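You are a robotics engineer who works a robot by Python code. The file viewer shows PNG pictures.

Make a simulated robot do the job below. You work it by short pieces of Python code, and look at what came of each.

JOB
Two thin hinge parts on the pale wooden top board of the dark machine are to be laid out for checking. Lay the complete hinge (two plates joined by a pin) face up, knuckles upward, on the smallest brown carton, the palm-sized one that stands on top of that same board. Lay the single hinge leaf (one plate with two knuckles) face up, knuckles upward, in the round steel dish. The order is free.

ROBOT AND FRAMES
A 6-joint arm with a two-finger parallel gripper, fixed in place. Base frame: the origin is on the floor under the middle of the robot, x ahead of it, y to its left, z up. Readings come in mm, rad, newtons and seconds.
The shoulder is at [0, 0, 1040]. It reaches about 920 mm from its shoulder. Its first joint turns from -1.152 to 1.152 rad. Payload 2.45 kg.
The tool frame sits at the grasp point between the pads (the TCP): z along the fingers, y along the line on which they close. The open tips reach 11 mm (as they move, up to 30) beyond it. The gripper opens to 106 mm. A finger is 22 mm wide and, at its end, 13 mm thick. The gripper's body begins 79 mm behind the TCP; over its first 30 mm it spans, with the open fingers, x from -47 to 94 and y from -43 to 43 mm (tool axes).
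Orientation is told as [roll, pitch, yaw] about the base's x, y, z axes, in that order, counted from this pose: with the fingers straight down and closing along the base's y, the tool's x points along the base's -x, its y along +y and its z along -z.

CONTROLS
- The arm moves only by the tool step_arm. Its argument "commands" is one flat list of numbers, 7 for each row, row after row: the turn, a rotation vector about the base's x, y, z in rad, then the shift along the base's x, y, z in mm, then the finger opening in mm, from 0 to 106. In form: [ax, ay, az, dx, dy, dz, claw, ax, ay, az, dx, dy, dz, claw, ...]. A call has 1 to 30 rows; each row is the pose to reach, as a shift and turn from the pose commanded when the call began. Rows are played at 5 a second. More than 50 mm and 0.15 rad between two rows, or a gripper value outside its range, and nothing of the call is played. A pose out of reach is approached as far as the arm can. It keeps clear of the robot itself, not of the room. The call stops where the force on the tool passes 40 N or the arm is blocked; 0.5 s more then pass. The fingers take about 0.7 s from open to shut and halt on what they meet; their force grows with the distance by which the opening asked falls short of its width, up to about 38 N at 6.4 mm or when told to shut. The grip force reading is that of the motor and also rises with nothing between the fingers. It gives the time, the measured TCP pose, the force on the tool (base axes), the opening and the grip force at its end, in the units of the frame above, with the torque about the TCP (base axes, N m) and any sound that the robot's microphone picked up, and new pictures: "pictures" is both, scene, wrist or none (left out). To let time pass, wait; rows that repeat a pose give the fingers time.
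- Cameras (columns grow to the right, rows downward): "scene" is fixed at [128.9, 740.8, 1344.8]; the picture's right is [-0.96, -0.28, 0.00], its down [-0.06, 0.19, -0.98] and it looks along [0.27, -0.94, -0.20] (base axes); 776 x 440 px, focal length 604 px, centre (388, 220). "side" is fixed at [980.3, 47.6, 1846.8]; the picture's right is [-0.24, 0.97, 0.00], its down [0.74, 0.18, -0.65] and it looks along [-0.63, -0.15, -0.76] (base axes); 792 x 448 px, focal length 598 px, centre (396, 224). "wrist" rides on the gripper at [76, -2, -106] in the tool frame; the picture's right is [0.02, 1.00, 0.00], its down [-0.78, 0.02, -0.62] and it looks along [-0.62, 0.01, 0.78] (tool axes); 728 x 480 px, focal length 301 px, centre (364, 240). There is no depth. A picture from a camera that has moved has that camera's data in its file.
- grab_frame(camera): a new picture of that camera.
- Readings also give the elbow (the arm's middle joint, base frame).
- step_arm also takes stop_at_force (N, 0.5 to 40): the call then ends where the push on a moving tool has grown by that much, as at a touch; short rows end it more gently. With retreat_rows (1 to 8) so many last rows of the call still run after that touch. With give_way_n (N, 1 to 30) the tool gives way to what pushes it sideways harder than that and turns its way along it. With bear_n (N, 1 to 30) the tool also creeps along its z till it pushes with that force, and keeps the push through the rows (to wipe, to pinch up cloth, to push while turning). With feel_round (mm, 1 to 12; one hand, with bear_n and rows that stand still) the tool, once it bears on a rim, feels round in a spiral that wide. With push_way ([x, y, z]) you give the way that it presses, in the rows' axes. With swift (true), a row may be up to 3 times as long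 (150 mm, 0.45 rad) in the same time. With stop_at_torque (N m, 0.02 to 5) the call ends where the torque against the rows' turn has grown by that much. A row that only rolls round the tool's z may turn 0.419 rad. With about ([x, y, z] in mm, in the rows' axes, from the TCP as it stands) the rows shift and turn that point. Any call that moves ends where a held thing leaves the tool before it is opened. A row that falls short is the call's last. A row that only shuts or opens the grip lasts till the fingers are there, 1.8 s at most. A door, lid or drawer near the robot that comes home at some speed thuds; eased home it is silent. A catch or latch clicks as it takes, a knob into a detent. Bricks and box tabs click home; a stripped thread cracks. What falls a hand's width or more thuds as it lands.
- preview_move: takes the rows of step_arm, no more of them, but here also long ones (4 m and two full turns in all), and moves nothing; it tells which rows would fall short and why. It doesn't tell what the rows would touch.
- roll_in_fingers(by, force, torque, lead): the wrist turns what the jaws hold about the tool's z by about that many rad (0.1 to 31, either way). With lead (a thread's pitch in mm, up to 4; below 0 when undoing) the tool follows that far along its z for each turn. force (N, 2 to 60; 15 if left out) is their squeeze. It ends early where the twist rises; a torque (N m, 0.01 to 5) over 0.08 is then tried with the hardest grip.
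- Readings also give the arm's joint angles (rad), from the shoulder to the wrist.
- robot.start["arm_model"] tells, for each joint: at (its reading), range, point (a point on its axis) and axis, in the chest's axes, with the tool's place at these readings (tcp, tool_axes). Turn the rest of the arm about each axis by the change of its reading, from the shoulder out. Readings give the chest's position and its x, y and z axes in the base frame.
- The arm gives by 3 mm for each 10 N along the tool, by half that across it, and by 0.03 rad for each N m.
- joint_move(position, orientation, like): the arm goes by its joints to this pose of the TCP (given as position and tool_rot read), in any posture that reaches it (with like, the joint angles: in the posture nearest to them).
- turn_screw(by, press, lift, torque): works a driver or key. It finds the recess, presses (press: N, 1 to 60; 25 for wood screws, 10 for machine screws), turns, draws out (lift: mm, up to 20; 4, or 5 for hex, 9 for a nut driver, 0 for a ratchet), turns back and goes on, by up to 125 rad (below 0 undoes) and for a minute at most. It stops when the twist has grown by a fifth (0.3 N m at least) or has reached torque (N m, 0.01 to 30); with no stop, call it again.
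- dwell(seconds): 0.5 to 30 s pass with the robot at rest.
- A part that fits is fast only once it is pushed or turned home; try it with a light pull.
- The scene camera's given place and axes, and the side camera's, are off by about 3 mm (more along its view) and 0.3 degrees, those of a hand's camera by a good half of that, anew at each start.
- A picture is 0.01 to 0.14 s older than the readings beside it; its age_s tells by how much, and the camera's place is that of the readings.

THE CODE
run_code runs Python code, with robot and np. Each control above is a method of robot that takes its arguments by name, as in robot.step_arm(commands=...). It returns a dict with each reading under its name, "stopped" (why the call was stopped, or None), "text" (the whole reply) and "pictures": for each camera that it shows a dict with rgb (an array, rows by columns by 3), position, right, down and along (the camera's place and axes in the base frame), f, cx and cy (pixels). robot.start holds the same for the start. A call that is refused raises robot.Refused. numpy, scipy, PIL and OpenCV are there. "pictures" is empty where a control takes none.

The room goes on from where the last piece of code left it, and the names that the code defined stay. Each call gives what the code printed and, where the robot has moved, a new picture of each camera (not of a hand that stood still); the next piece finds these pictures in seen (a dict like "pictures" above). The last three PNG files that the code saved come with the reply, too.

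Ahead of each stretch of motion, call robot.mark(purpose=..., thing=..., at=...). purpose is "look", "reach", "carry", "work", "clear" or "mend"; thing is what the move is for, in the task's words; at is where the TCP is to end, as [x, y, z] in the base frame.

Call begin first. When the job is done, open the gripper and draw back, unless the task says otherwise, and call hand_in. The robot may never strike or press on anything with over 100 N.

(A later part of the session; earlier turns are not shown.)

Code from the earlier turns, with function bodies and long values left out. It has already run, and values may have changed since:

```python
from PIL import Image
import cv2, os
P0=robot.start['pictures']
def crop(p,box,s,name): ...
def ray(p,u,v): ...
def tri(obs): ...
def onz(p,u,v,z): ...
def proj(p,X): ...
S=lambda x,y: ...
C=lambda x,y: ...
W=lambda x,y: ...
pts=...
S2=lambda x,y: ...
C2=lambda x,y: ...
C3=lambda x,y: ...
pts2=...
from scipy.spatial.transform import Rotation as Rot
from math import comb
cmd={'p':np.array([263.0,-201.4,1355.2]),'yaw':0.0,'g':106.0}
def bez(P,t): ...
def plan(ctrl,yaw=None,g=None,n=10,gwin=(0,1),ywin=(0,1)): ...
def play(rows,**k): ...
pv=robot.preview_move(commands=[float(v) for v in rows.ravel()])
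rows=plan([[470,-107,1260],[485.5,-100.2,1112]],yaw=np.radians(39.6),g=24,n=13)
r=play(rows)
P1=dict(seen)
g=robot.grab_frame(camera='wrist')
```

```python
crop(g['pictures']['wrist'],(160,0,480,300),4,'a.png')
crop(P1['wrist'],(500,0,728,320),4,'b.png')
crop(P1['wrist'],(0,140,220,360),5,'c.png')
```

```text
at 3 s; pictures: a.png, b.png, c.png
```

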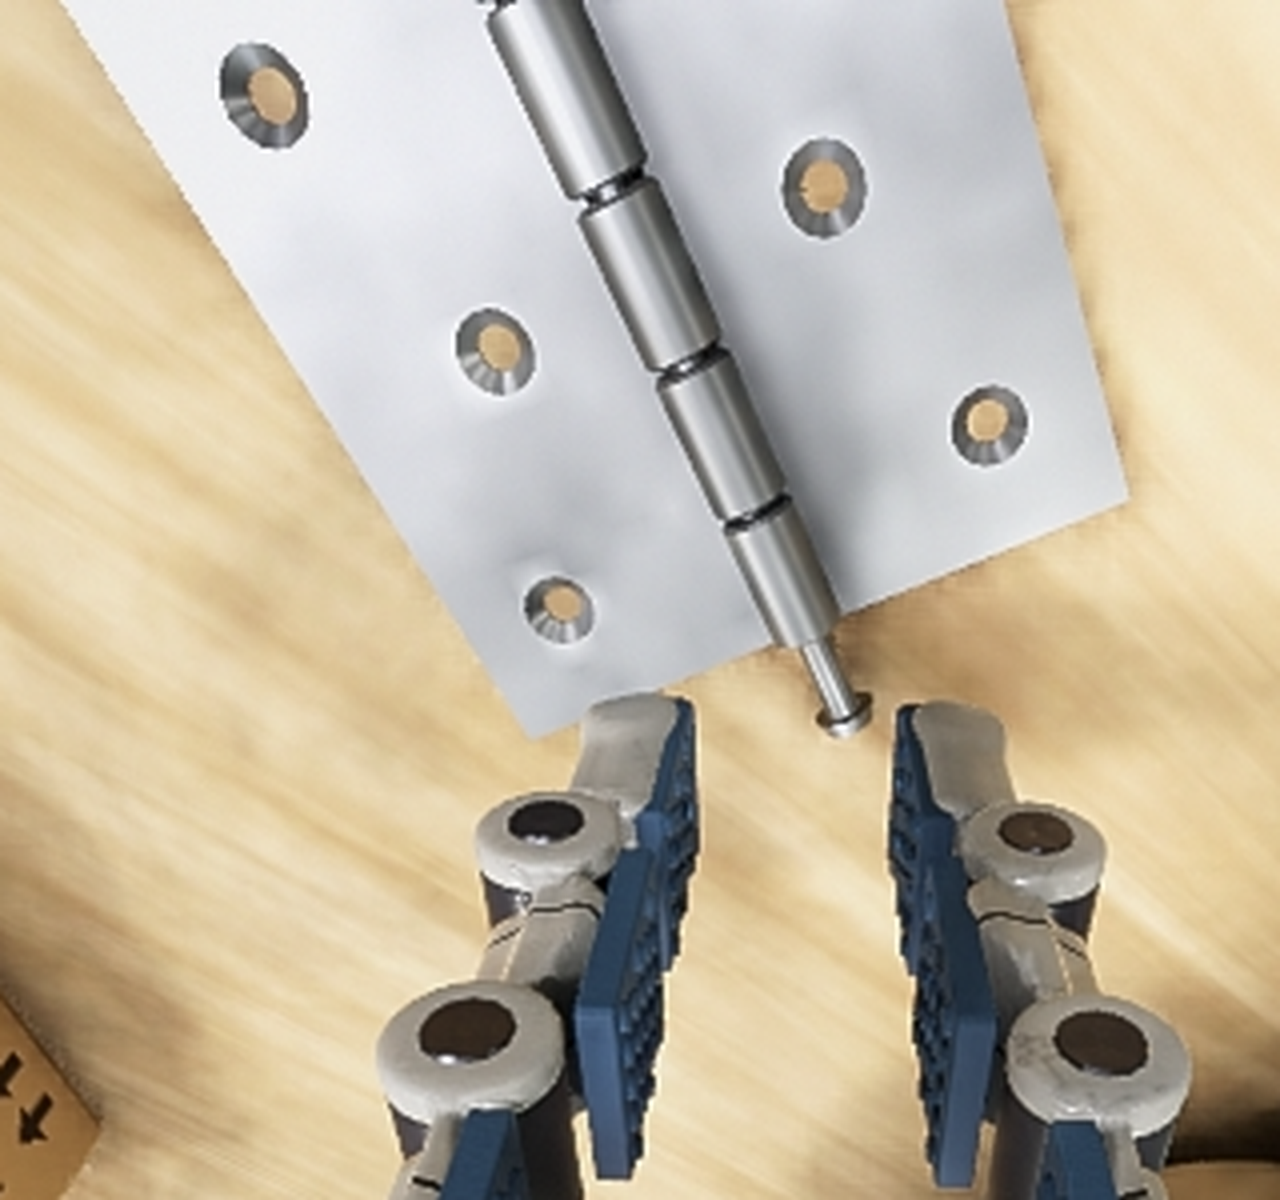

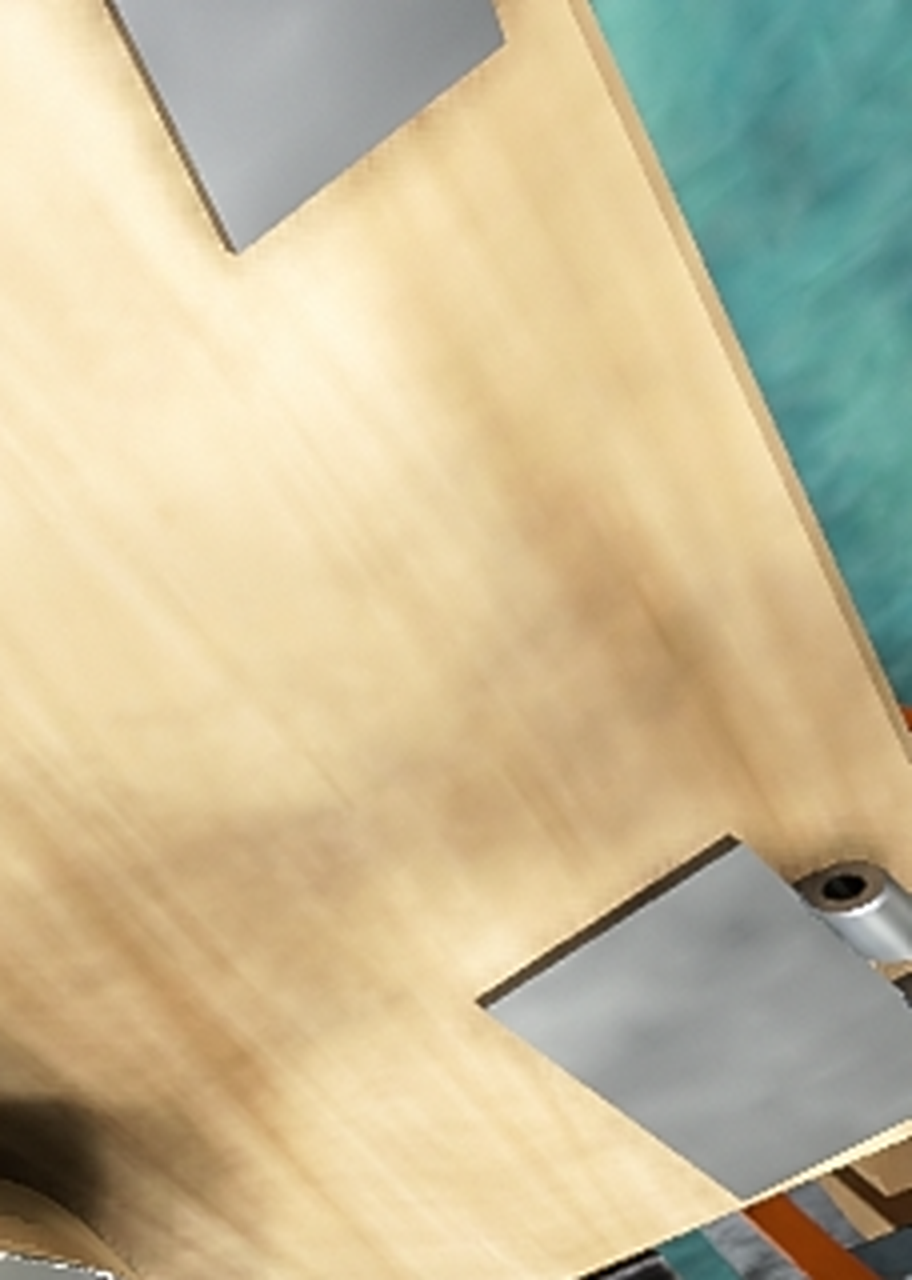

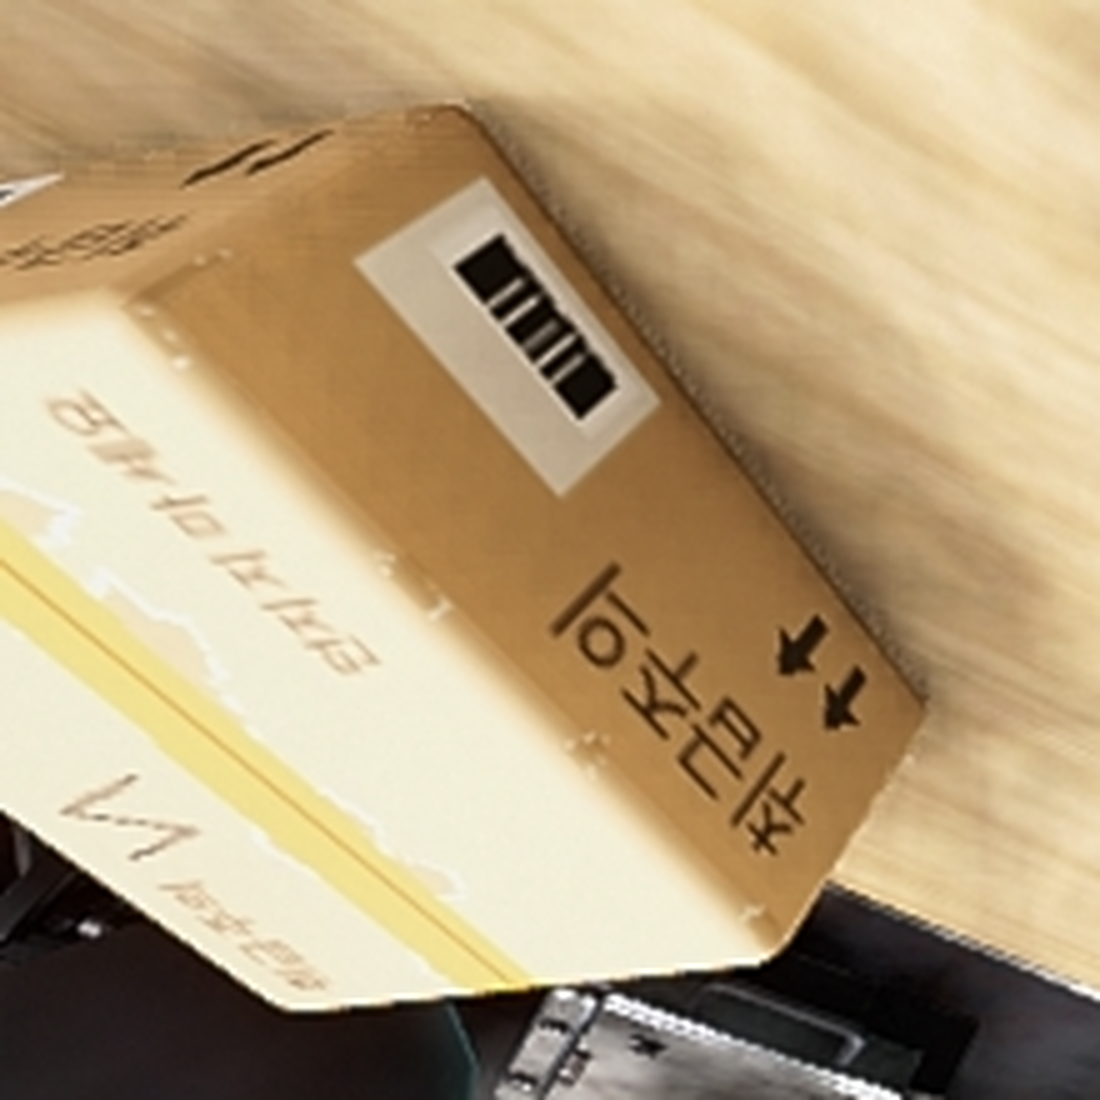

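```python
from scipy.optimize import least_squares
for PP in (P0,P1):
    for k in PP: PP[k]['name']=k
Wa=lambda x,y:(P1['wrist'],160+x/4,y/4)
Wb=lambda x,y:(P1['wrist'],500+x/4,y/4)
Wc=lambda x,y:(P1['wrist'],x/5,140+y/5)
S3=lambda x,y:(P0['side'],300+x/9,220+y/9)
C4=lambda x,y:(P0['scene'],285+x/9,220+y/9)
O={k:list(v) for k,v in pts.items() if k not in('ball','board1')}
O['s2'].append(Wb(503,41));O['s3'].append(Wb(239,254));O['l1'].append(Wb(740,843));O['l2'].append(Wb(485,1010));O['l3'].append(Wb(742,1201))
O['nB']=[Wa(1129,498),C4(530,703)]
O['nC']=[Wa(533,741),C4(163,590),S3(540,886)]
O['nD']=[C4(558,466),S3(125,577)]
O['o1']=[Wa(264,96),S3(251,572),C4(545,497)]
O['o2']=[Wa(496,351),S3(424,637),C4(452,547)]
O['o3']=[Wa(559,610),S3(524,776),C4(288,579)]
O['o5']=[Wa(824,188),C4(640,600)]
O['o6']=[Wa(989,425),C4(541,657)]
flat=list(O)
O['lab1']=[Wc(355,261),C2(1035,234)];O['lab2']=[Wc(560,497),C2(910,254)];O['lab3']=[Wc(661,403),C2(915,333)]
O['c1']=pts2['c1']+[Wc(122,297)];O['c2']=pts2['c2']+[Wc(775,962)];O['c3']=pts2['c3']+[Wc(280,1012)]
O['c4']=pts2['c4']
def adj(p,q):
    R=Rot.from_rotvec(q[3:6]).as_matrix();B=np.c_[p['right'],p['down'],p['along']];B2=B@R
    d=dict(p);d['position']=p['position']+B@q[:3];d['right'],d['down'],d['along']=B2.T;return d
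def toolR(r): return Rot.from_euler('xyz',r['tool_rot']).as_matrix()@np.diag([-1,1,-1])
r1=r
names=['scene','side','wrist'];keys=list(O)
sym=[(Wa(546,821),Wa(1037,832)),(Wa(467,1030),Wa(1101,1043))]
def toolpt(p,u,v,rr,xt):
    o,d=ray(p,u,v);R=toolR(rr);o=R.T@(o-np.array(rr['position']));d=R.T@d;return o+d*(xt-o[0])/d[0]
def res(x):
    Q={n:x[6*i:6*i+6] for i,n in enumerate(names)};X=x[19:].reshape(-1,3);e=[]
    for k,Xk in zip(keys,X):
        for p,u,v in O[k]:
            e+=list((proj(adj(p,Q[p['name']]),Xk)-[u,v])/(1.0 if k[0]=='c' else 0.4))
        if k in flat:e.append((Xk[2]-x[18])/0.3)
    for n in names:
        s=0.55 if n=='wrist' else 1
        e+=list(Q[n][:3]/(np.array([2,2,4])*s))+list(Q[n][3:]/(0.004*s))
    for a,b in sym:
        pw=adj(a[0],Q['wrist']);e.append((toolpt(pw,*a[1:],r1,13)[1]+toolpt(pw,*b[1:],r1,13)[1])/2/0.2)
    return np.array(e)
x0=np.r_[np.zeros(18),1045.5,np.array([tri(O[k])[0] for k in keys]).ravel()]
sol=least_squares(res,x0,loss='soft_l1',x_scale='jac');x=sol.x
Q={n:x[6*i:6*i+6] for i,n in enumerate(names)};X=dict(zip(keys,x[19:].reshape(-1,3)))
print('rms',np.sqrt(np.mean(res(x)**2)),'ztop',x[18])
for n in names:print(n,Q[n][:3],np.degrees(Q[n][3:]))
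for k in keys:print(k,X[k])
pw=adj(P1['wrist'],Q['wrist']);pc=adj(P0['scene'],Q['scene']);ps=adj(P0['side'],Q['side'])
print('tips',toolpt(pw,*Wa(693,700)[1:],r1,10),toolpt(pw,*Wa(898,706)[1:],r1,10),toolpt(pc,*C4(340,485)[1:],r1,0))
for a,b in sym: print(toolpt(pw,*a[1:],r1,13),toolpt(pw,*b[1:],r1,13))
for zt in (24,26,28,30):print(zt,(proj(pc,np.array(r1['position'])+toolR(r1)@[0,22,zt])-[285,220])*9)
print('barrel gaps')
for a,b in ((Wa(614,190),C4(603,542)),(Wa(692,362),C4(520,565)),(Wa(757,512),C4(438,595)),(Wa(845,715),C4(283,645))):
    print(tri([(pw,*a[1:]),(pc,*b[1:])]))
```

```text
rms 0.5829746413590026 ztop 1048.1815197981539
scene [-3.  -3.2  1.8] [0.  0.1 0.2]
side [-0.2  0.5  3. ] [-0.1 -0.1 -0.1]
wrist [ 3.2 -0.5 -0.3] [ 0.   0.2 -0.2]
hA [ 417.5  -93.8 1048.1]
hB [ 493.8  -30.4 1048.1]
hC [ 554.5 -102.8 1048.1]
hD [ 477.4 -166.8 1048. ]
l1 [ 368.5   84.4 1048.2]
l2 [ 411.2   91.2 1048.3]
l3 [ 396.9  189.4 1048.1]
l4 [ 353.6  182.8 1048.2]
s1 [ 341.7 -176.5 1048.2]
s2 [ 351.9  -58.1 1048. ]
s3 [ 381.4  -60.4 1048.1]
s4 [ 371.  -179.  1048.1]
nB [ 438.4  -81.  1048.1]
nC [ 524.2 -122.5 1048.2]
nD [ 480.8 -212.3 1048.3]
o1 [ 474.4 -191.  1048.3]
o2 [ 479.9 -156.7 1048.3]
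o3 [ 503.6 -131.4 1048.3]
o5 [ 438.8 -136.6 1048.3]
o6 [ 444.5 -102.5 1048.3]
lab1 [ 594.  -215.8 1073. ]
lab2 [ 616.  -190.2 1072.5]
lab3 [ 615.7 -190.1 1052.3]
c1 [ 590.3 -222.6 1093. ]
c2 [ 658.5 -139.7 1094. ]
c3 [ 718.6 -189.3 1094.3]
c4 [ 650.3 -270.9 1093.8]
tips [ 10.  -12.6  27.9] [10.  12.4 27.6] [ 0.  18.9 29.4]
[ 13.  -24.3  -5.2] [13.  24.3 -5.2]
[ 13.  -25.  -36.1] [ 13.   24.9 -36.2]
24 [344.6 459.4]
26 [344.9 470.8]
28 [345.2 482.2]
30 [345.5 493.5]
barrel gaps
(array([ 453.4, -155.6, 1052.8]), [1.4, 1.4])
(array([ 462.3, -137.5, 1053.2]), [1.0, 1.0])
(array([ 471.2, -119.6, 1052.5]), [1.2, 1.2])
(array([ 487.3,  -89.7, 1051.2]), [0.3, 0.3])
at 3 s; pictures: none, as the robot has not moved
```

```python
hc=np.array([459.4,-146.65]);ha=np.radians(64.1);hg=hc+6*np.array([np.cos(ha),np.sin(ha)])
robot.mark(purpose='reach',thing='complete hinge',at=[hg[0],hg[1],1077])
rows=plan([[hg[0],hg[1],1110],[hg[0],hg[1],1103],[hg[0]-0.3,hg[1],1082]],yaw=ha,n=7,ywin=(0,0.8))
print(rows)
r=play(rows)
```

```text
[[  0.    0.    0.   -1.6  -2.9  -0.2  24. ]
 [  0.    0.    0.1  -6.2 -10.8  -0.7  24. ]
 [  0.    0.    0.2 -12.8 -22.3  -2.3  24. ]
 [  0.    0.    0.3 -19.8 -34.5  -6.7  24. ]
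 [  0.    0.    0.4 -23.3 -40.5 -17.5  24. ]
 [  0.    0.    0.4 -23.7 -41.  -26.7  24. ]
 [  0.    0.    0.4 -23.8 -41.1 -30.   24. ]]
clock: 4.9
position: [462.4, -142.0, 1081.5]
tool_rot: [-0.003, -0.004, 1.116]
ft_force: [0.6, -0.3, 0.9]
wrist_torque: [0.01, 0.01, -0.02]
finger_gap: 24.9
grip_force: 0.1
joint angles: [0.3, 0.312, 0.0, 1.674, 0.003, 1.567, -1.417]
elbow: [93.1, -28.9, 1338.1]
joints allow a turn about the tool's z of: [4.363, -1.571]
chest position: [0.5, 0.1, 1040.8]
chest axes: [[1.0, 0.0, 0.0], [0.0, 1.0, 0.0], [0.0, 0.0, 1.0]]
at 5 s; pictures: scene, wrist, side
```

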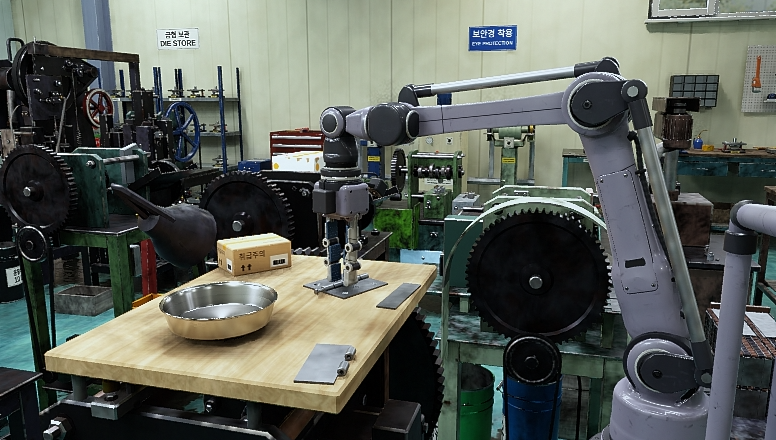

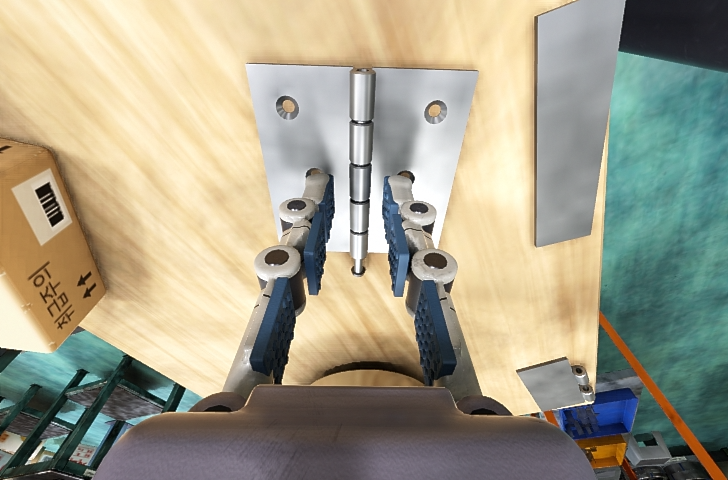

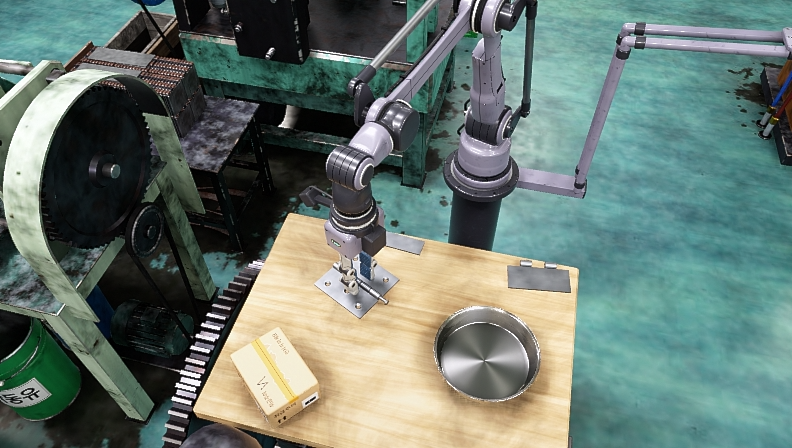

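```python
P2=dict(seen);r2=r
rows=[[0,0,0,0,0,-d,24] for d in (1.5,3,4,5,6,7,8,9,10)]
r=play(rows,stop_at_force=2.5)
```

```text
clock: 6.4
position: [461.6, -143.3, 1077.8]
tool_rot: [-0.001, -0.004, 1.116]
ft_force: [0.2, -0.2, 0.8]
wrist_torque: [0.02, 0.02, -0.03]
finger_gap: 24.9
grip_force: 0.0
joint angles: [0.3, 0.314, 0.0, 1.686, 0.003, 1.567, -1.417]
elbow: [93.1, -28.9, 1338.1]
joints allow a turn about the tool's z of: [4.363, -1.571]
chest position: [0.5, 0.1, 1040.8]
chest axes: [[1.0, 0.0, 0.0], [0.0, 1.0, 0.0], [0.0, 0.0, 1.0]]
stopped in row 5: the force on the tool changed by as much as was asked; the commanded pose now lies on the row's line, as far along as the tool got
at 6 s; pictures: scene, wrist, side
```

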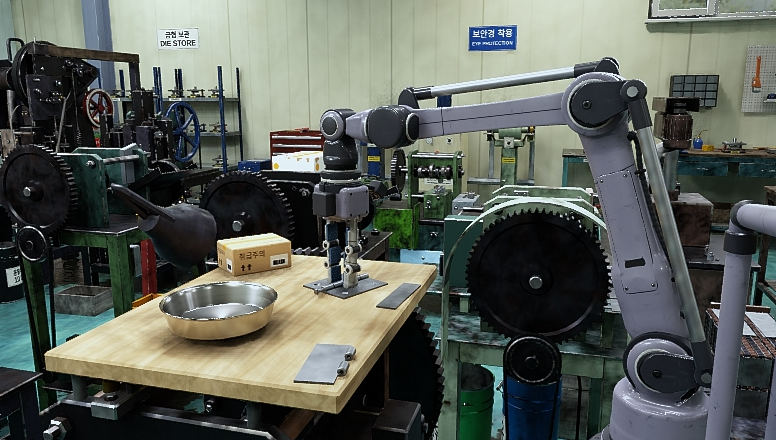

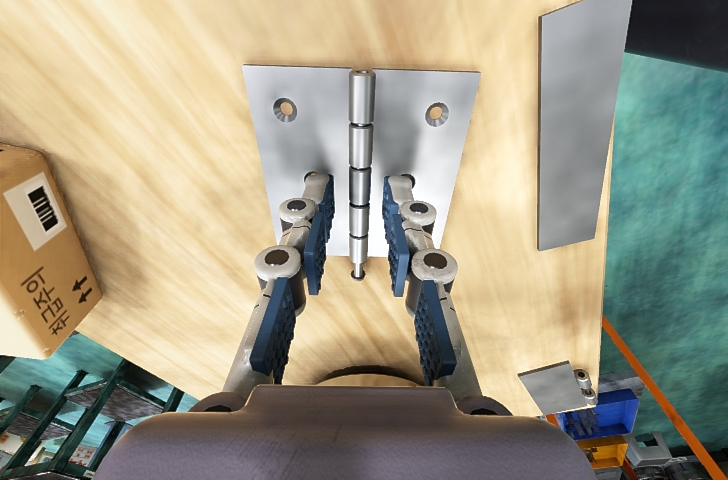

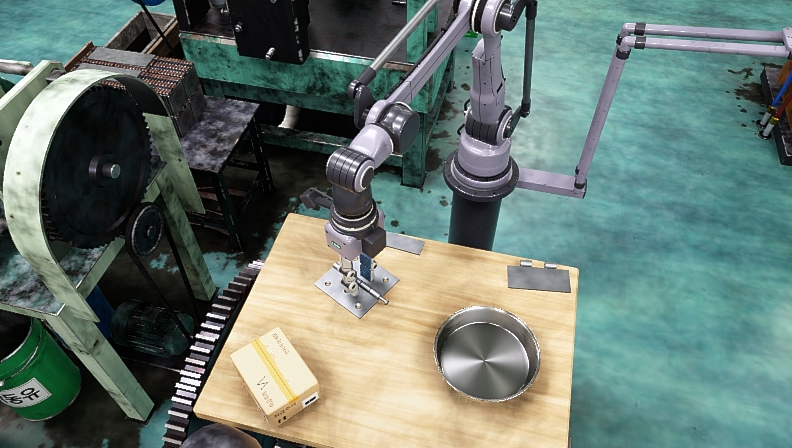

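```python
r=play([[0,0,0,0,0,0,0]])
```

```text
clock: 6.9
position: [461.5, -143.2, 1077.8]
tool_rot: [-0.001, -0.004, 1.116]
ft_force: [-1.1, 0.3, 0.0]
mean force: [-0.48, 0.13, 0.51]
wrist_torque: [-0.01, 0.02, -0.01]
finger_gap: 9.9
grip_force: 38.5
joint angles: [0.3, 0.314, 0.0, 1.684, 0.003, 1.569, -1.417]
elbow: [91.7, -27.6, 1339.2]
joints allow a turn about the tool's z of: [4.363, -1.571]
chest position: [0.5, 0.1, 1040.8]
chest axes: [[1.0, 0.0, 0.0], [0.0, 1.0, 0.0], [0.0, 0.0, 1.0]]
at 7 s; pictures: scene, wrist, side
```

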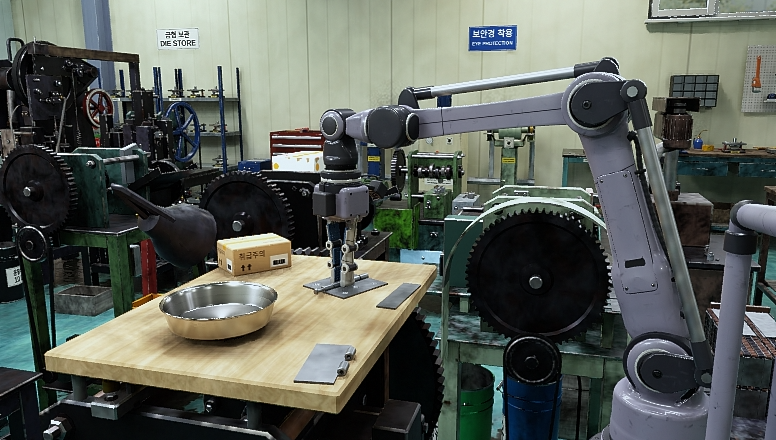

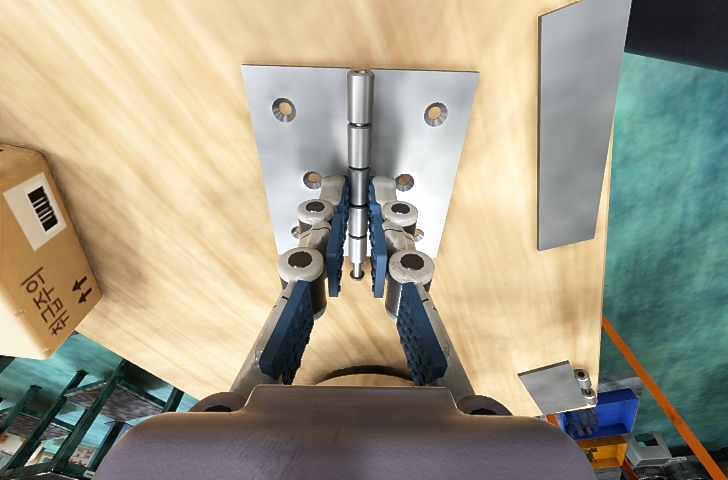

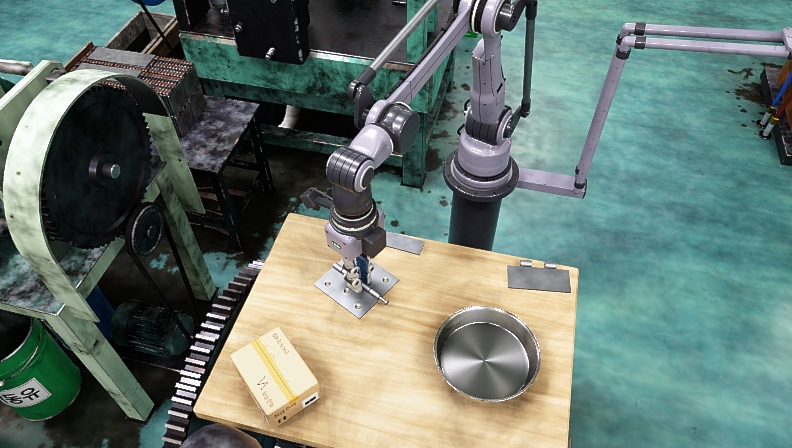

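```python
P3=dict(seen);r3=r
cc=np.mean([X[k] for k in('c1','c2','c3','c4')],axis=0)
d=(X['c2']-X['c1']+X['c3']-X['c4']);ca=np.arctan2(d[1],d[0]);print(cc,np.degrees(ca))
tgt=cc[:2]+2*np.array([np.cos(ca),np.sin(ca)])
cmd['p']=np.array([hg[0]-0.3,hg[1],1077.8]);cmd['yaw']=ha
robot.mark(purpose='carry',thing='complete hinge',at=[tgt[0],tgt[1],1126])
rows=plan([cmd['p']+[0,0,20],cmd['p']+[5,-2,38]],n=5)
r=play(rows)
```

```text
[ 654.4 -205.6 1093.8] 50.33363118582243
clock: 8.2
position: [466.4, -143.3, 1115.3]
tool_rot: [-0.001, -0.004, 1.116]
ft_force: [-0.5, -0.7, -3.0]
wrist_torque: [0.01, 0.02, 0.03]
finger_gap: 9.9
grip_force: 38.3
joint angles: [0.298, 0.325, 0.0, 1.548, 0.003, 1.569, -1.417]
elbow: [96.1, -28.8, 1334.4]
joints allow a turn about the tool's z of: [4.363, -1.571]
chest position: [0.5, 0.1, 1040.8]
chest axes: [[1.0, 0.0, 0.0], [0.0, 1.0, 0.0], [0.0, 0.0, 1.0]]
at 8 s; pictures: scene, wrist, side
```

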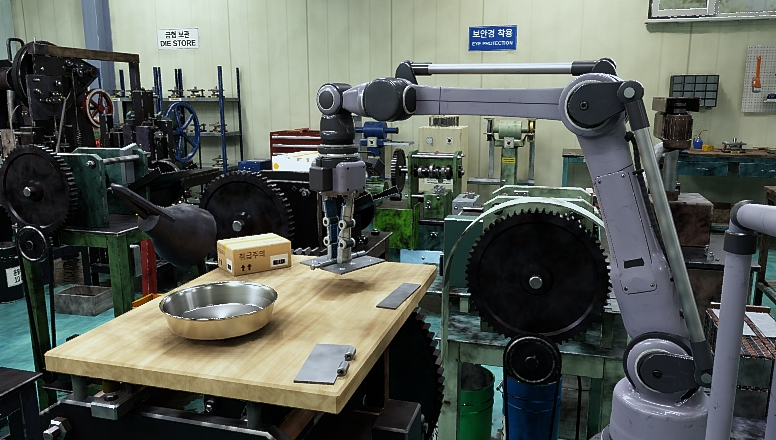

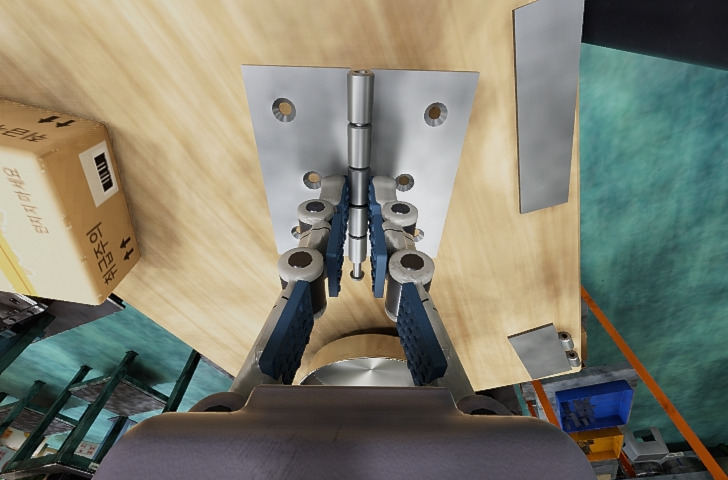

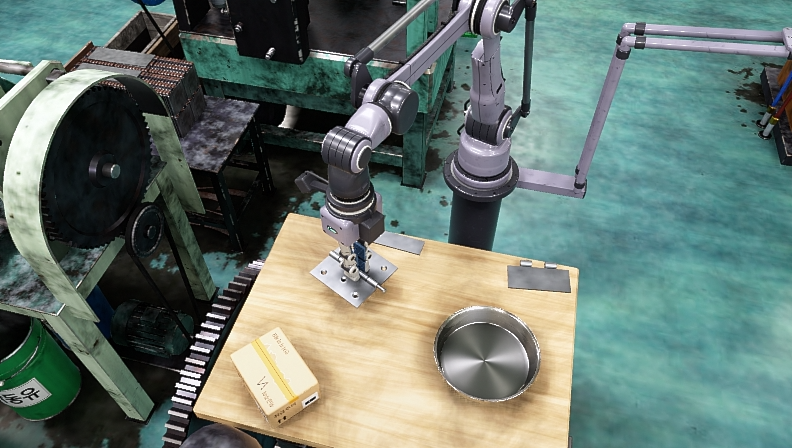

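```python
rows=plan([[478,-147,1175],[640,-199,1185],[tgt[0],tgt[1],1139]],yaw=ca,n=11)
print(rows[:,3:6]+cmd['p'])
r=play(rows)
```

```text
[[ 467.9 -143.6 1120.2]
 [ 474.1 -145.7 1131.8]
 [ 489.4 -150.6 1145.5]
 [ 512.8 -158.1 1156.8]
 [ 541.4 -167.3 1164.4]
 [ 572.  -177.2 1167.7]
 [ 601.4 -186.6 1166.7]
 [ 626.8 -194.8 1161.5]
 [ 645.  -200.6 1152.6]
 [ 653.8 -203.5 1143.1]
 [ 655.7 -204.1 1139. ]]
clock: 9.9
position: [560.2, -173.8, 1167.0]
tool_rot: [-0.002, -0.003, 0.994]
ft_force: [-0.1, 0.2, -2.8]
wrist_torque: [0.01, -0.03, 0.03]
finger_gap: 9.9
grip_force: 38.2
joint angles: [0.302, 0.944, 0.0, 0.942, 0.002, 1.569, -1.297]
elbow: [239.9, -74.6, 1223.5]
out of reach, approached as far as the arm can: row 6 (row 6: the arm is stretched; short by 13.0 mm and 0.017 rad)
joints allow a turn about the tool's z of: [4.189, -1.571]
chest position: [0.5, 0.1, 1040.8]
chest axes: [[1.0, 0.0, 0.0], [0.0, 1.0, 0.0], [0.0, 0.0, 1.0]]
at 10 s; pictures: scene, wrist, side
```

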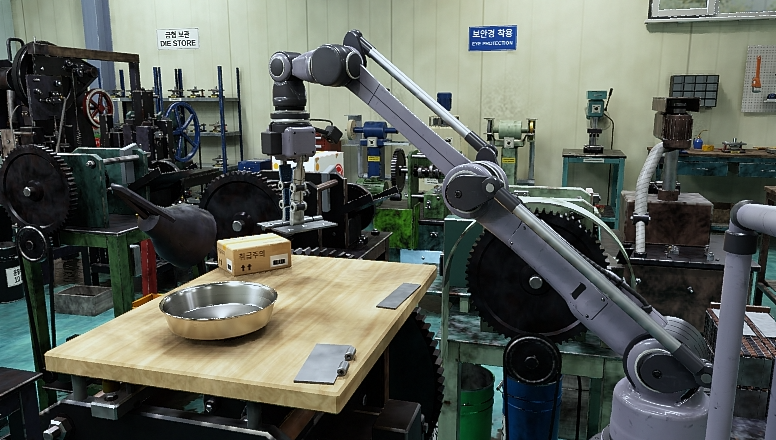

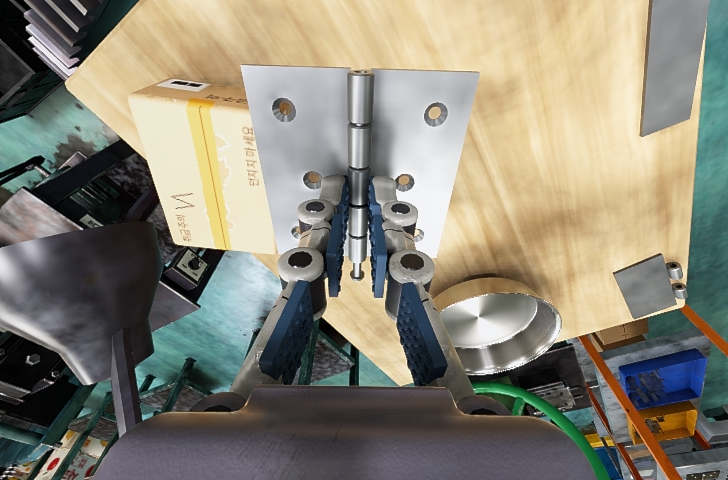

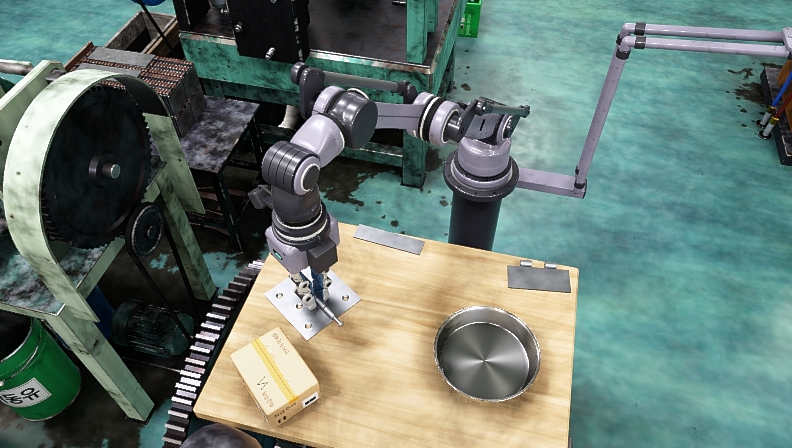

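```python
P4=dict(seen);r4=r
print(r['stopped'],cmd)
print(robot.preview_move(commands=[0,0,0,0,0,0,0])['text'])
D=np.diag([-1.,1,-1])
def ori(yaw,tilt=0): return (Rot.from_euler('z',yaw)*Rot.from_euler('y',-tilt)).as_matrix()@D
def stretch(p,R):
    w=np.array(p)-226*R[:,2];return np.hypot(np.hypot(w[0]-0.5,w[1])-100,w[2]-1040.8)
print('now',stretch(r['position'],toolR(r)))
for nm,p in (('dish',[548,75,1080]),('dish hi',[548,75,1150]),('leaf',[352,116,1078])):print(nm,stretch(p,ori(1.7)))
# hinge corners in the tool frame
pw3=adj(P3['wrist'],Q['wrist']);R3=toolR(r3)
for uv in ((242,65),(479,72),(283.5,109.5),(436,114),(312,180),(404,182)):
    w=onz(pw3,*uv,1048.2);print(uv,w,R3.T@(w-np.array(r3['position'])))
pw4=adj(P4['wrist'],Q['wrist'])
im=Image.fromarray(P4['wrist']['rgb']).crop((0,40,360,400)).resize((1440,1440),Image.LANCZOS);a=np.array(im)
for k in('c1','c2','c3','c4'):
    u=(proj(pw4,X[k])-[0,40])*4;cv2.circle(a,tuple(int(t) for t in u),6,(255,0,0),2)
u=(proj(pw4,[801,-222,1090])-[0,40])*4;cv2.circle(a,tuple(int(t) for t in u),6,(0,255,0),2)
Image.fromarray(a).save('a.png')
crop(P4['scene'],(100,160,360,300),5,'b.png')
```

```text
None {'p': array([ 655.7, -204.1, 1139. ]), 'yaw': np.float64(0.8784875886770993), 'g': np.float64(0.0)}
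every row is in reach
now 599.7499471951782
dish 524.5852341433832
dish hi 563.2207985162374
leaf 377.16473724946314
(242, 65) [ 478.6 -211.3 1048.2] [ 53.8 -45.3  29.4]
(479, 72) [ 393.6 -170.  1048.2] [54.1 49.3 29.3]
(283.5, 109.5) [ 473.1 -190.4 1048.2] [ 37.4 -31.1  29.5]
(436, 114) [ 413.7 -161.4 1048.2] [37.5 34.9 29.4]
(312, 180) [ 479.1 -156.2 1048.2] [  4.1 -21.5  29.6]
(404, 182) [ 437.5 -136.2 1048.2] [ 4.4 24.7 29.6]
at 10 s; pictures: scene, wrist, side, a.png, b.png
```

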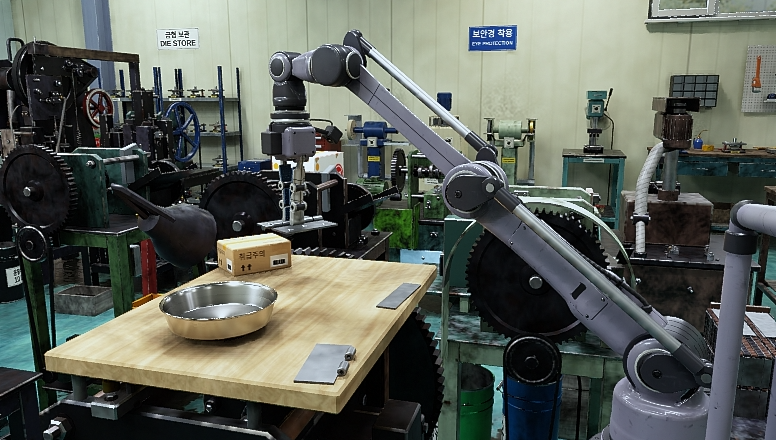

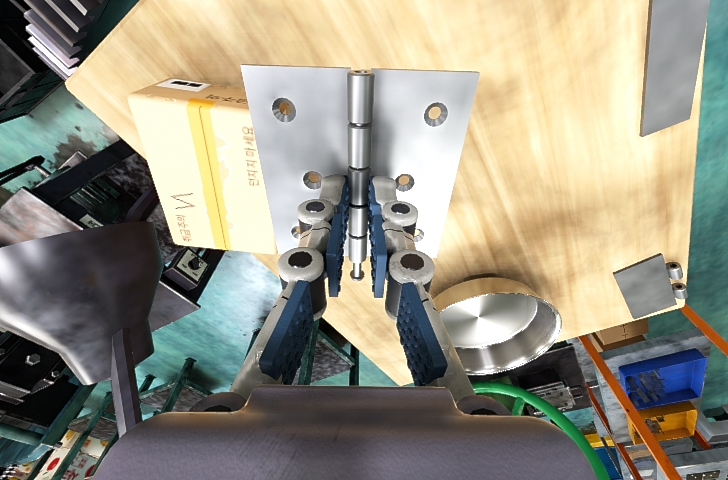

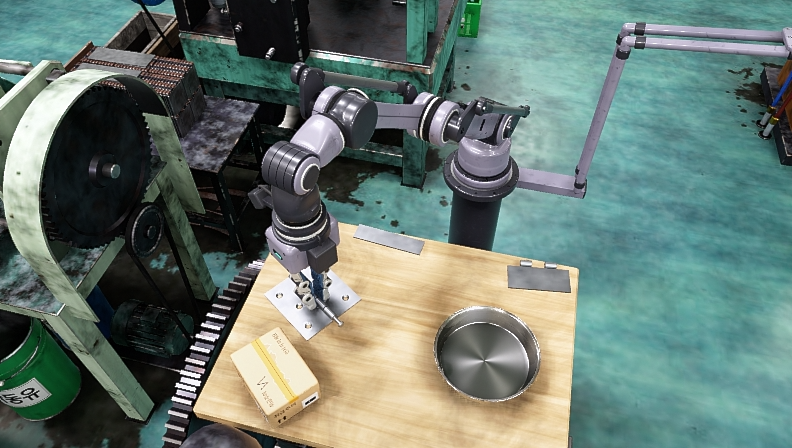

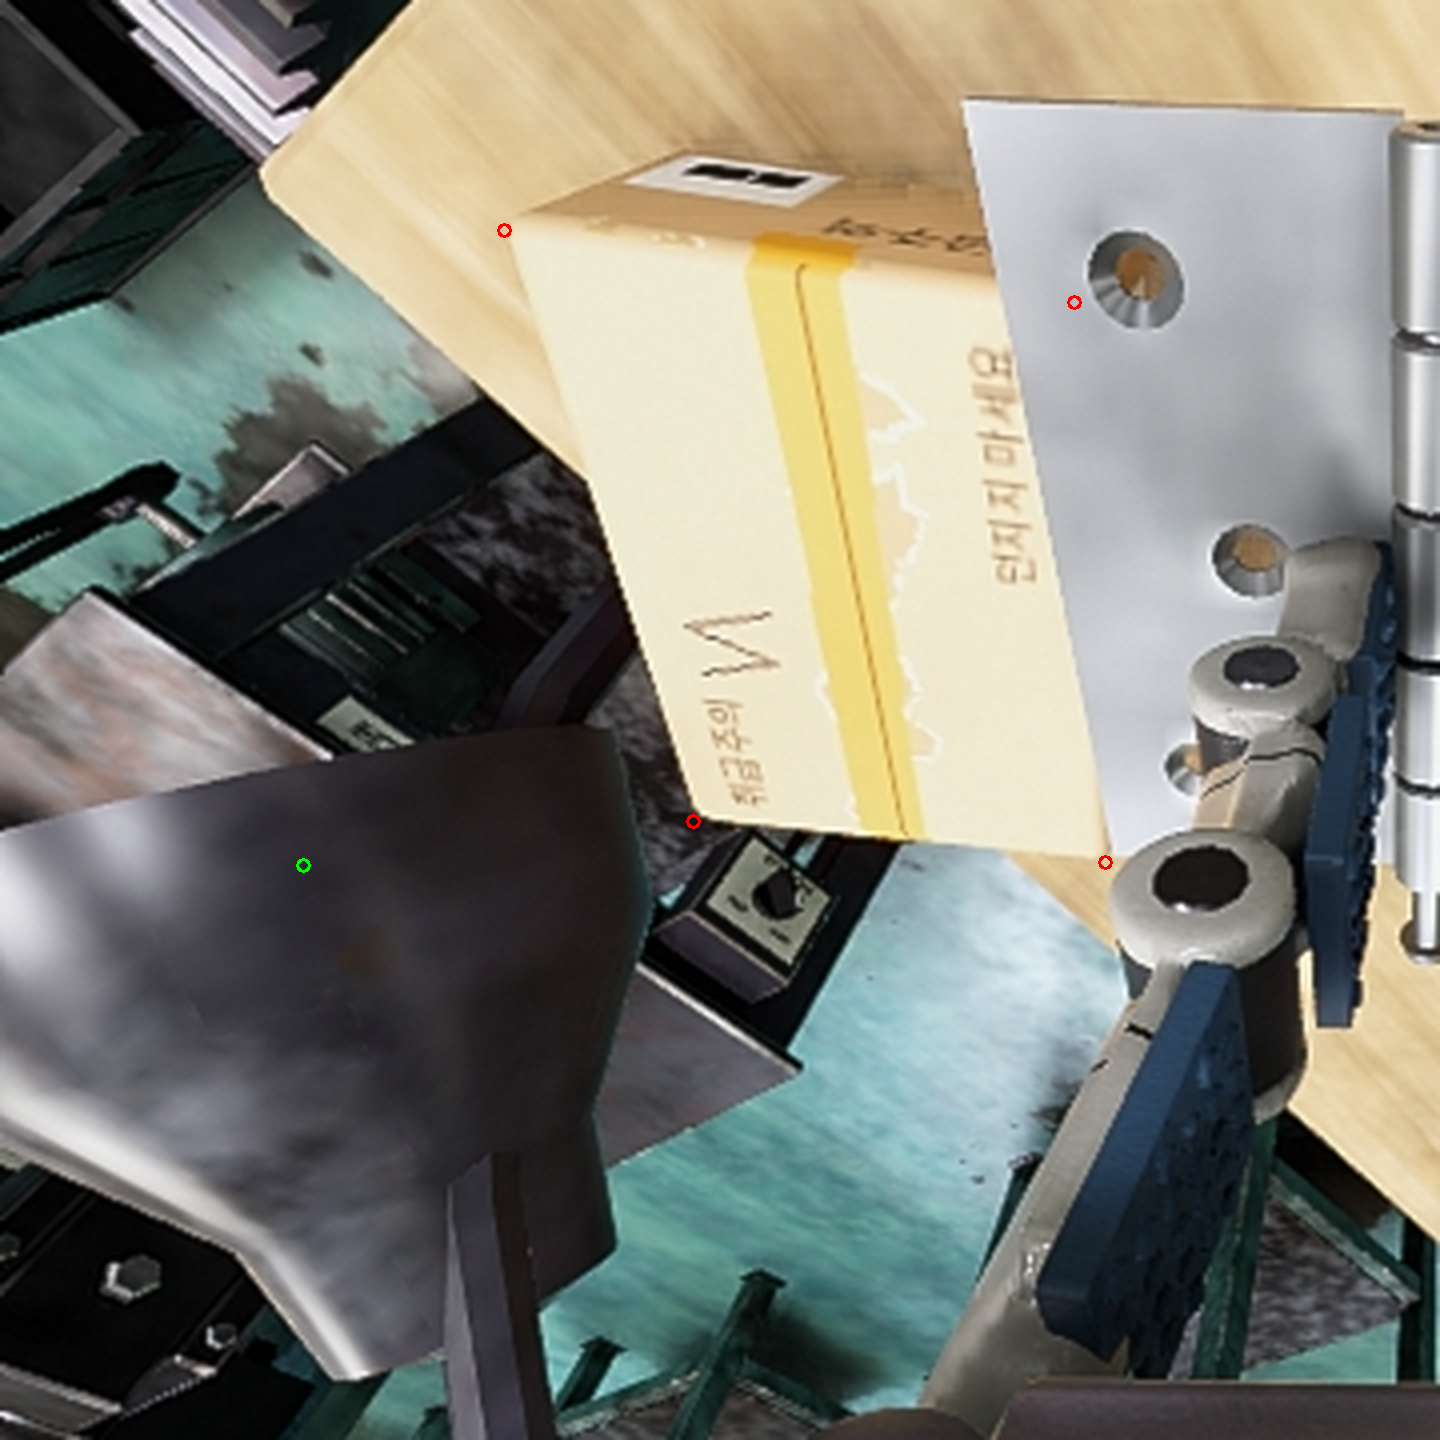

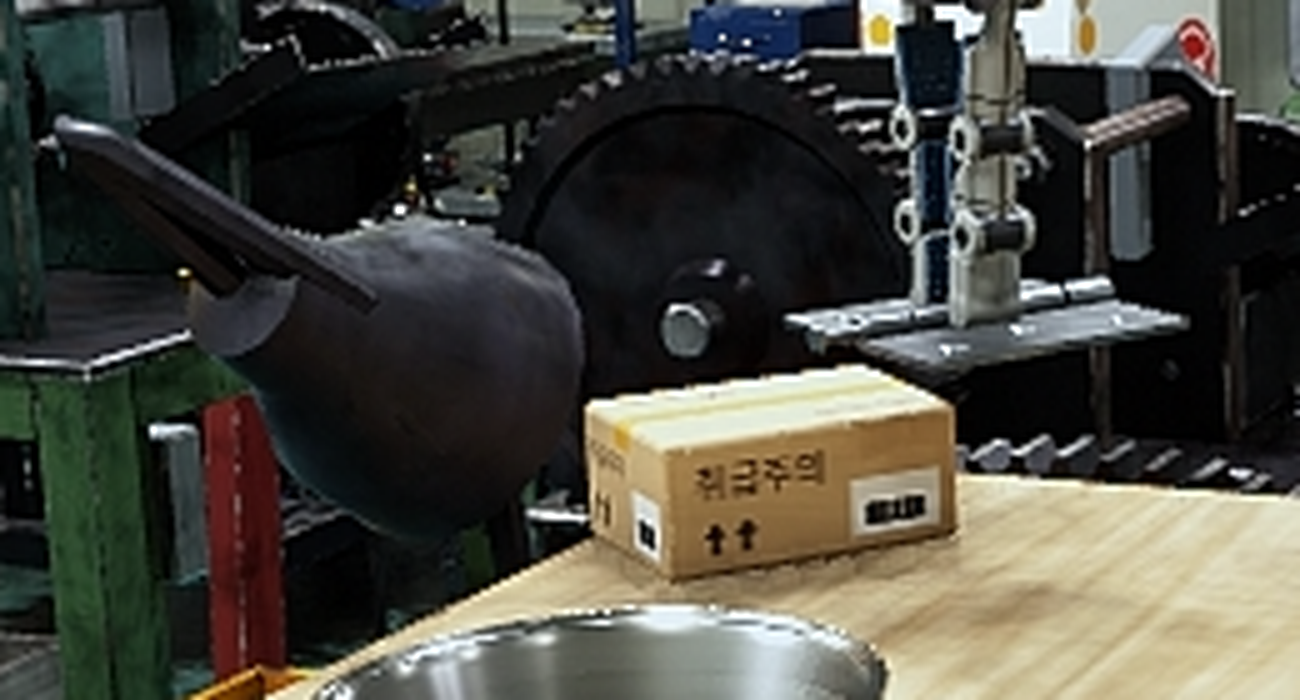

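```python
cur={'p':np.array(r4['position'],float),'R':toolR(r4),'g':0.0}
def rows_of(poses):
    return np.array([[*Rot.from_matrix(R@cur['R'].T).as_rotvec(),*(np.array(p)-cur['p']),g] for p,R,g in poses])
def prev(poses):
    rows=rows_of(poses);Z=np.vstack([np.zeros(7),rows])
    print('max step',np.linalg.norm(np.diff(Z[:,3:6],axis=0),axis=1).max(),max((Rot.from_rotvec(a[:3])*Rot.from_rotvec(b[:3]).inv()).magnitude() for a,b in zip(Z[1:],Z[:-1])),'stretch',np.array([stretch(p,R) for p,R,g in poses]))
    print(robot.preview_move(commands=[float(v) for v in rows.ravel()])['text'])
def go(poses,**k):
    r=robot.step_arm(commands=[float(v) for v in rows_of(poses).ravel()],**k)
    p,R,g=poses[-1]
    if r['stopped'] is None and 'out of reach' not in r['text']: cur.update(p=np.array(p,float),R=R,g=g)
    else: cur.update(p=np.array(r['position'],float),R=toolR(r))
    print(r['text']);return r
uu=np.array([np.cos(ca),np.sin(ca),0]);vv=np.array([np.sin(ca),-np.cos(ca),0]);yv=ca-np.pi/2
E=np.r_[cc[:2],1094.8]-39*vv-2*uu
for t in (18,19,20,21,22):
    R=ori(yv,np.radians(t));p=E-R@[38.2,1.7,32];print(t,R[:,2],p,stretch(p,R),stretch(p+[0,0,7],R))
th=np.radians(20);Rt=ori(yv,th);pt=E-Rt@[38.2,1.7,32]
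G=np.array([[a,b,32] for a in np.linspace(-46,54,41) for b in np.linspace(-46,49.5,21)])
def clear(p,R):
    w=G@R.T+p-np.r_[cc[:2],0];q=np.c_[np.abs(w@uu)-54,np.abs(w@vv)-39.5,w[:,2]-1094.8]
    return np.linalg.norm(np.maximum(q,0),axis=1).min()
n=17;sp=np.r_[0.25,0.6,0.9,np.ones(n-6),0.9,0.6,0.25];ss=np.cumsum(sp)/sp.sum()
y0=r4['tool_rot'][2];poses=[]
for s in ss:
    R=Rot.from_rotvec(-uu*th*s).as_matrix()@ori(y0+(yv-y0)*s)
    p=cur['p']+(pt+[0,0,7]-cur['p'])*s
    poses.append((p,R,0))
print(np.abs(poses[-1][1]-Rt).max())
print('clear',np.array([clear(p,R) for p,R,g in poses]));prev(poses)
```

```text
18 [ 0.2 -0.2 -1. ] [ 642.4 -200.5 1137. ] 596.1249865157785 599.8087011488636
19 [ 0.3 -0.2 -0.9] [ 641.8 -200.  1137.5] 592.2438955082753 595.9422444422657
20 [ 0.3 -0.2 -0.9] [ 641.3 -199.5 1137.9] 588.3415477236892 592.0539324224064
21 [ 0.3 -0.2 -0.9] [ 640.7 -199.  1138.4] 584.4187079059958 588.1445178104088
22 [ 0.3 -0.2 -0.9] [ 640.1 -198.5 1138.8] 580.4761583619278 584.2147705386059
2.220446049250313e-16
clear [40.3 39.9 39.3 38.4 37.2 35.7 33.9 31.8 29.4 26.8 23.9 20.7 17.2 13.5
 10.   7.5  6.4]
max step 6.059521807333958 0.11875987751952906 stretch [600.2 600.  599.8 599.4 599.  598.5 598.  597.5 596.9 596.2 595.6 594.9
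 594.1 593.4 592.7 592.2 592.1]
every row is in reach
at 10 s; pictures: scene, wrist, side
```

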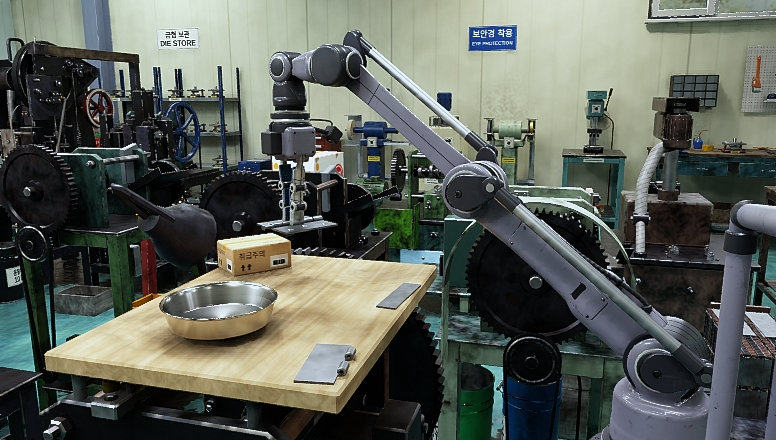

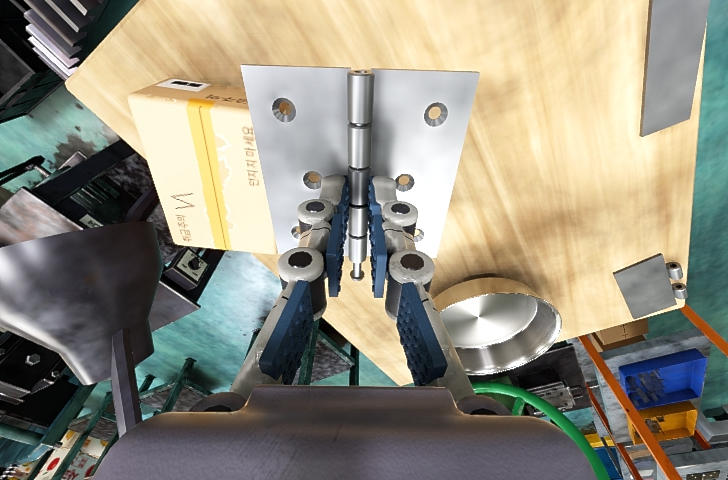

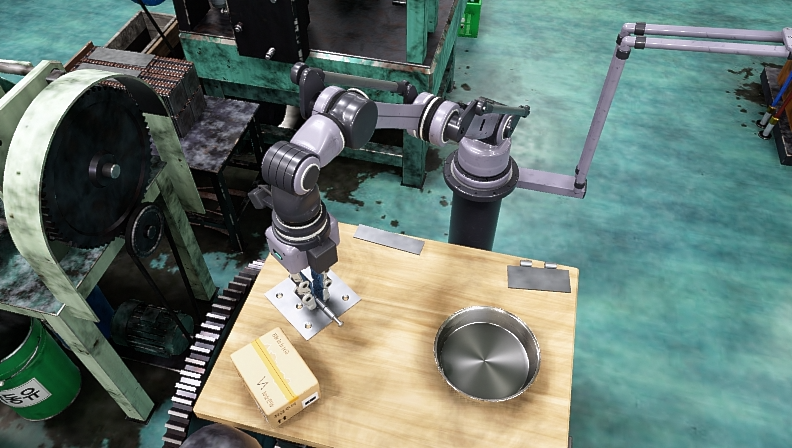

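```python
th=np.radians(19);Rt=ori(yv,th);pt=E-Rt@[38.2,1.7,32]
n=16;sp=np.r_[0.25,0.6,0.9,np.ones(n-6),0.9,0.6,0.25];ss=np.cumsum(sp)/sp.sum()
poses=[]
for s in ss:
    R=Rot.from_rotvec(-uu*th*(s+0.2*s*(1-s))).as_matrix()@ori(y0+(yv-y0)*s)
    poses.append((cur['p']+(pt+[0,0,7]-cur['p'])*s,R,0))
pv=robot.preview_move(commands=[float(v) for v in rows_of(poses).ravel()])['text'];print(pv,min(clear(p,R) for p,R,g in poses))
assert 'every row is in reach' in pv
robot.mark(purpose='carry',thing='complete hinge',at=[float(v) for v in pt+3*vv-[0,0,9]])
r=go(poses)
```

```text
every row is in reach 6.47908480918414
clock: 13.5
position: [640.0, -199.7, 1143.0]
tool_rot: [0.003, -0.333, -0.692]
ft_force: [-0.4, 0.0, -2.9]
wrist_torque: [0.02, -0.03, 0.0]
finger_gap: 9.9
grip_force: 38.0
joint angles: [0.257, 0.888, 0.0, 1.141, -0.141, 1.269, 0.457]
elbow: [236.0, -58.8, 1235.8]
joints allow a turn about the tool's z of: [2.443, -3.316]
chest position: [0.5, 0.1, 1040.8]
chest axes: [[1.0, 0.0, 0.0], [0.0, 1.0, 0.0], [0.0, 0.0, 1.0]]
at 14 s; pictures: scene, wrist, side
```

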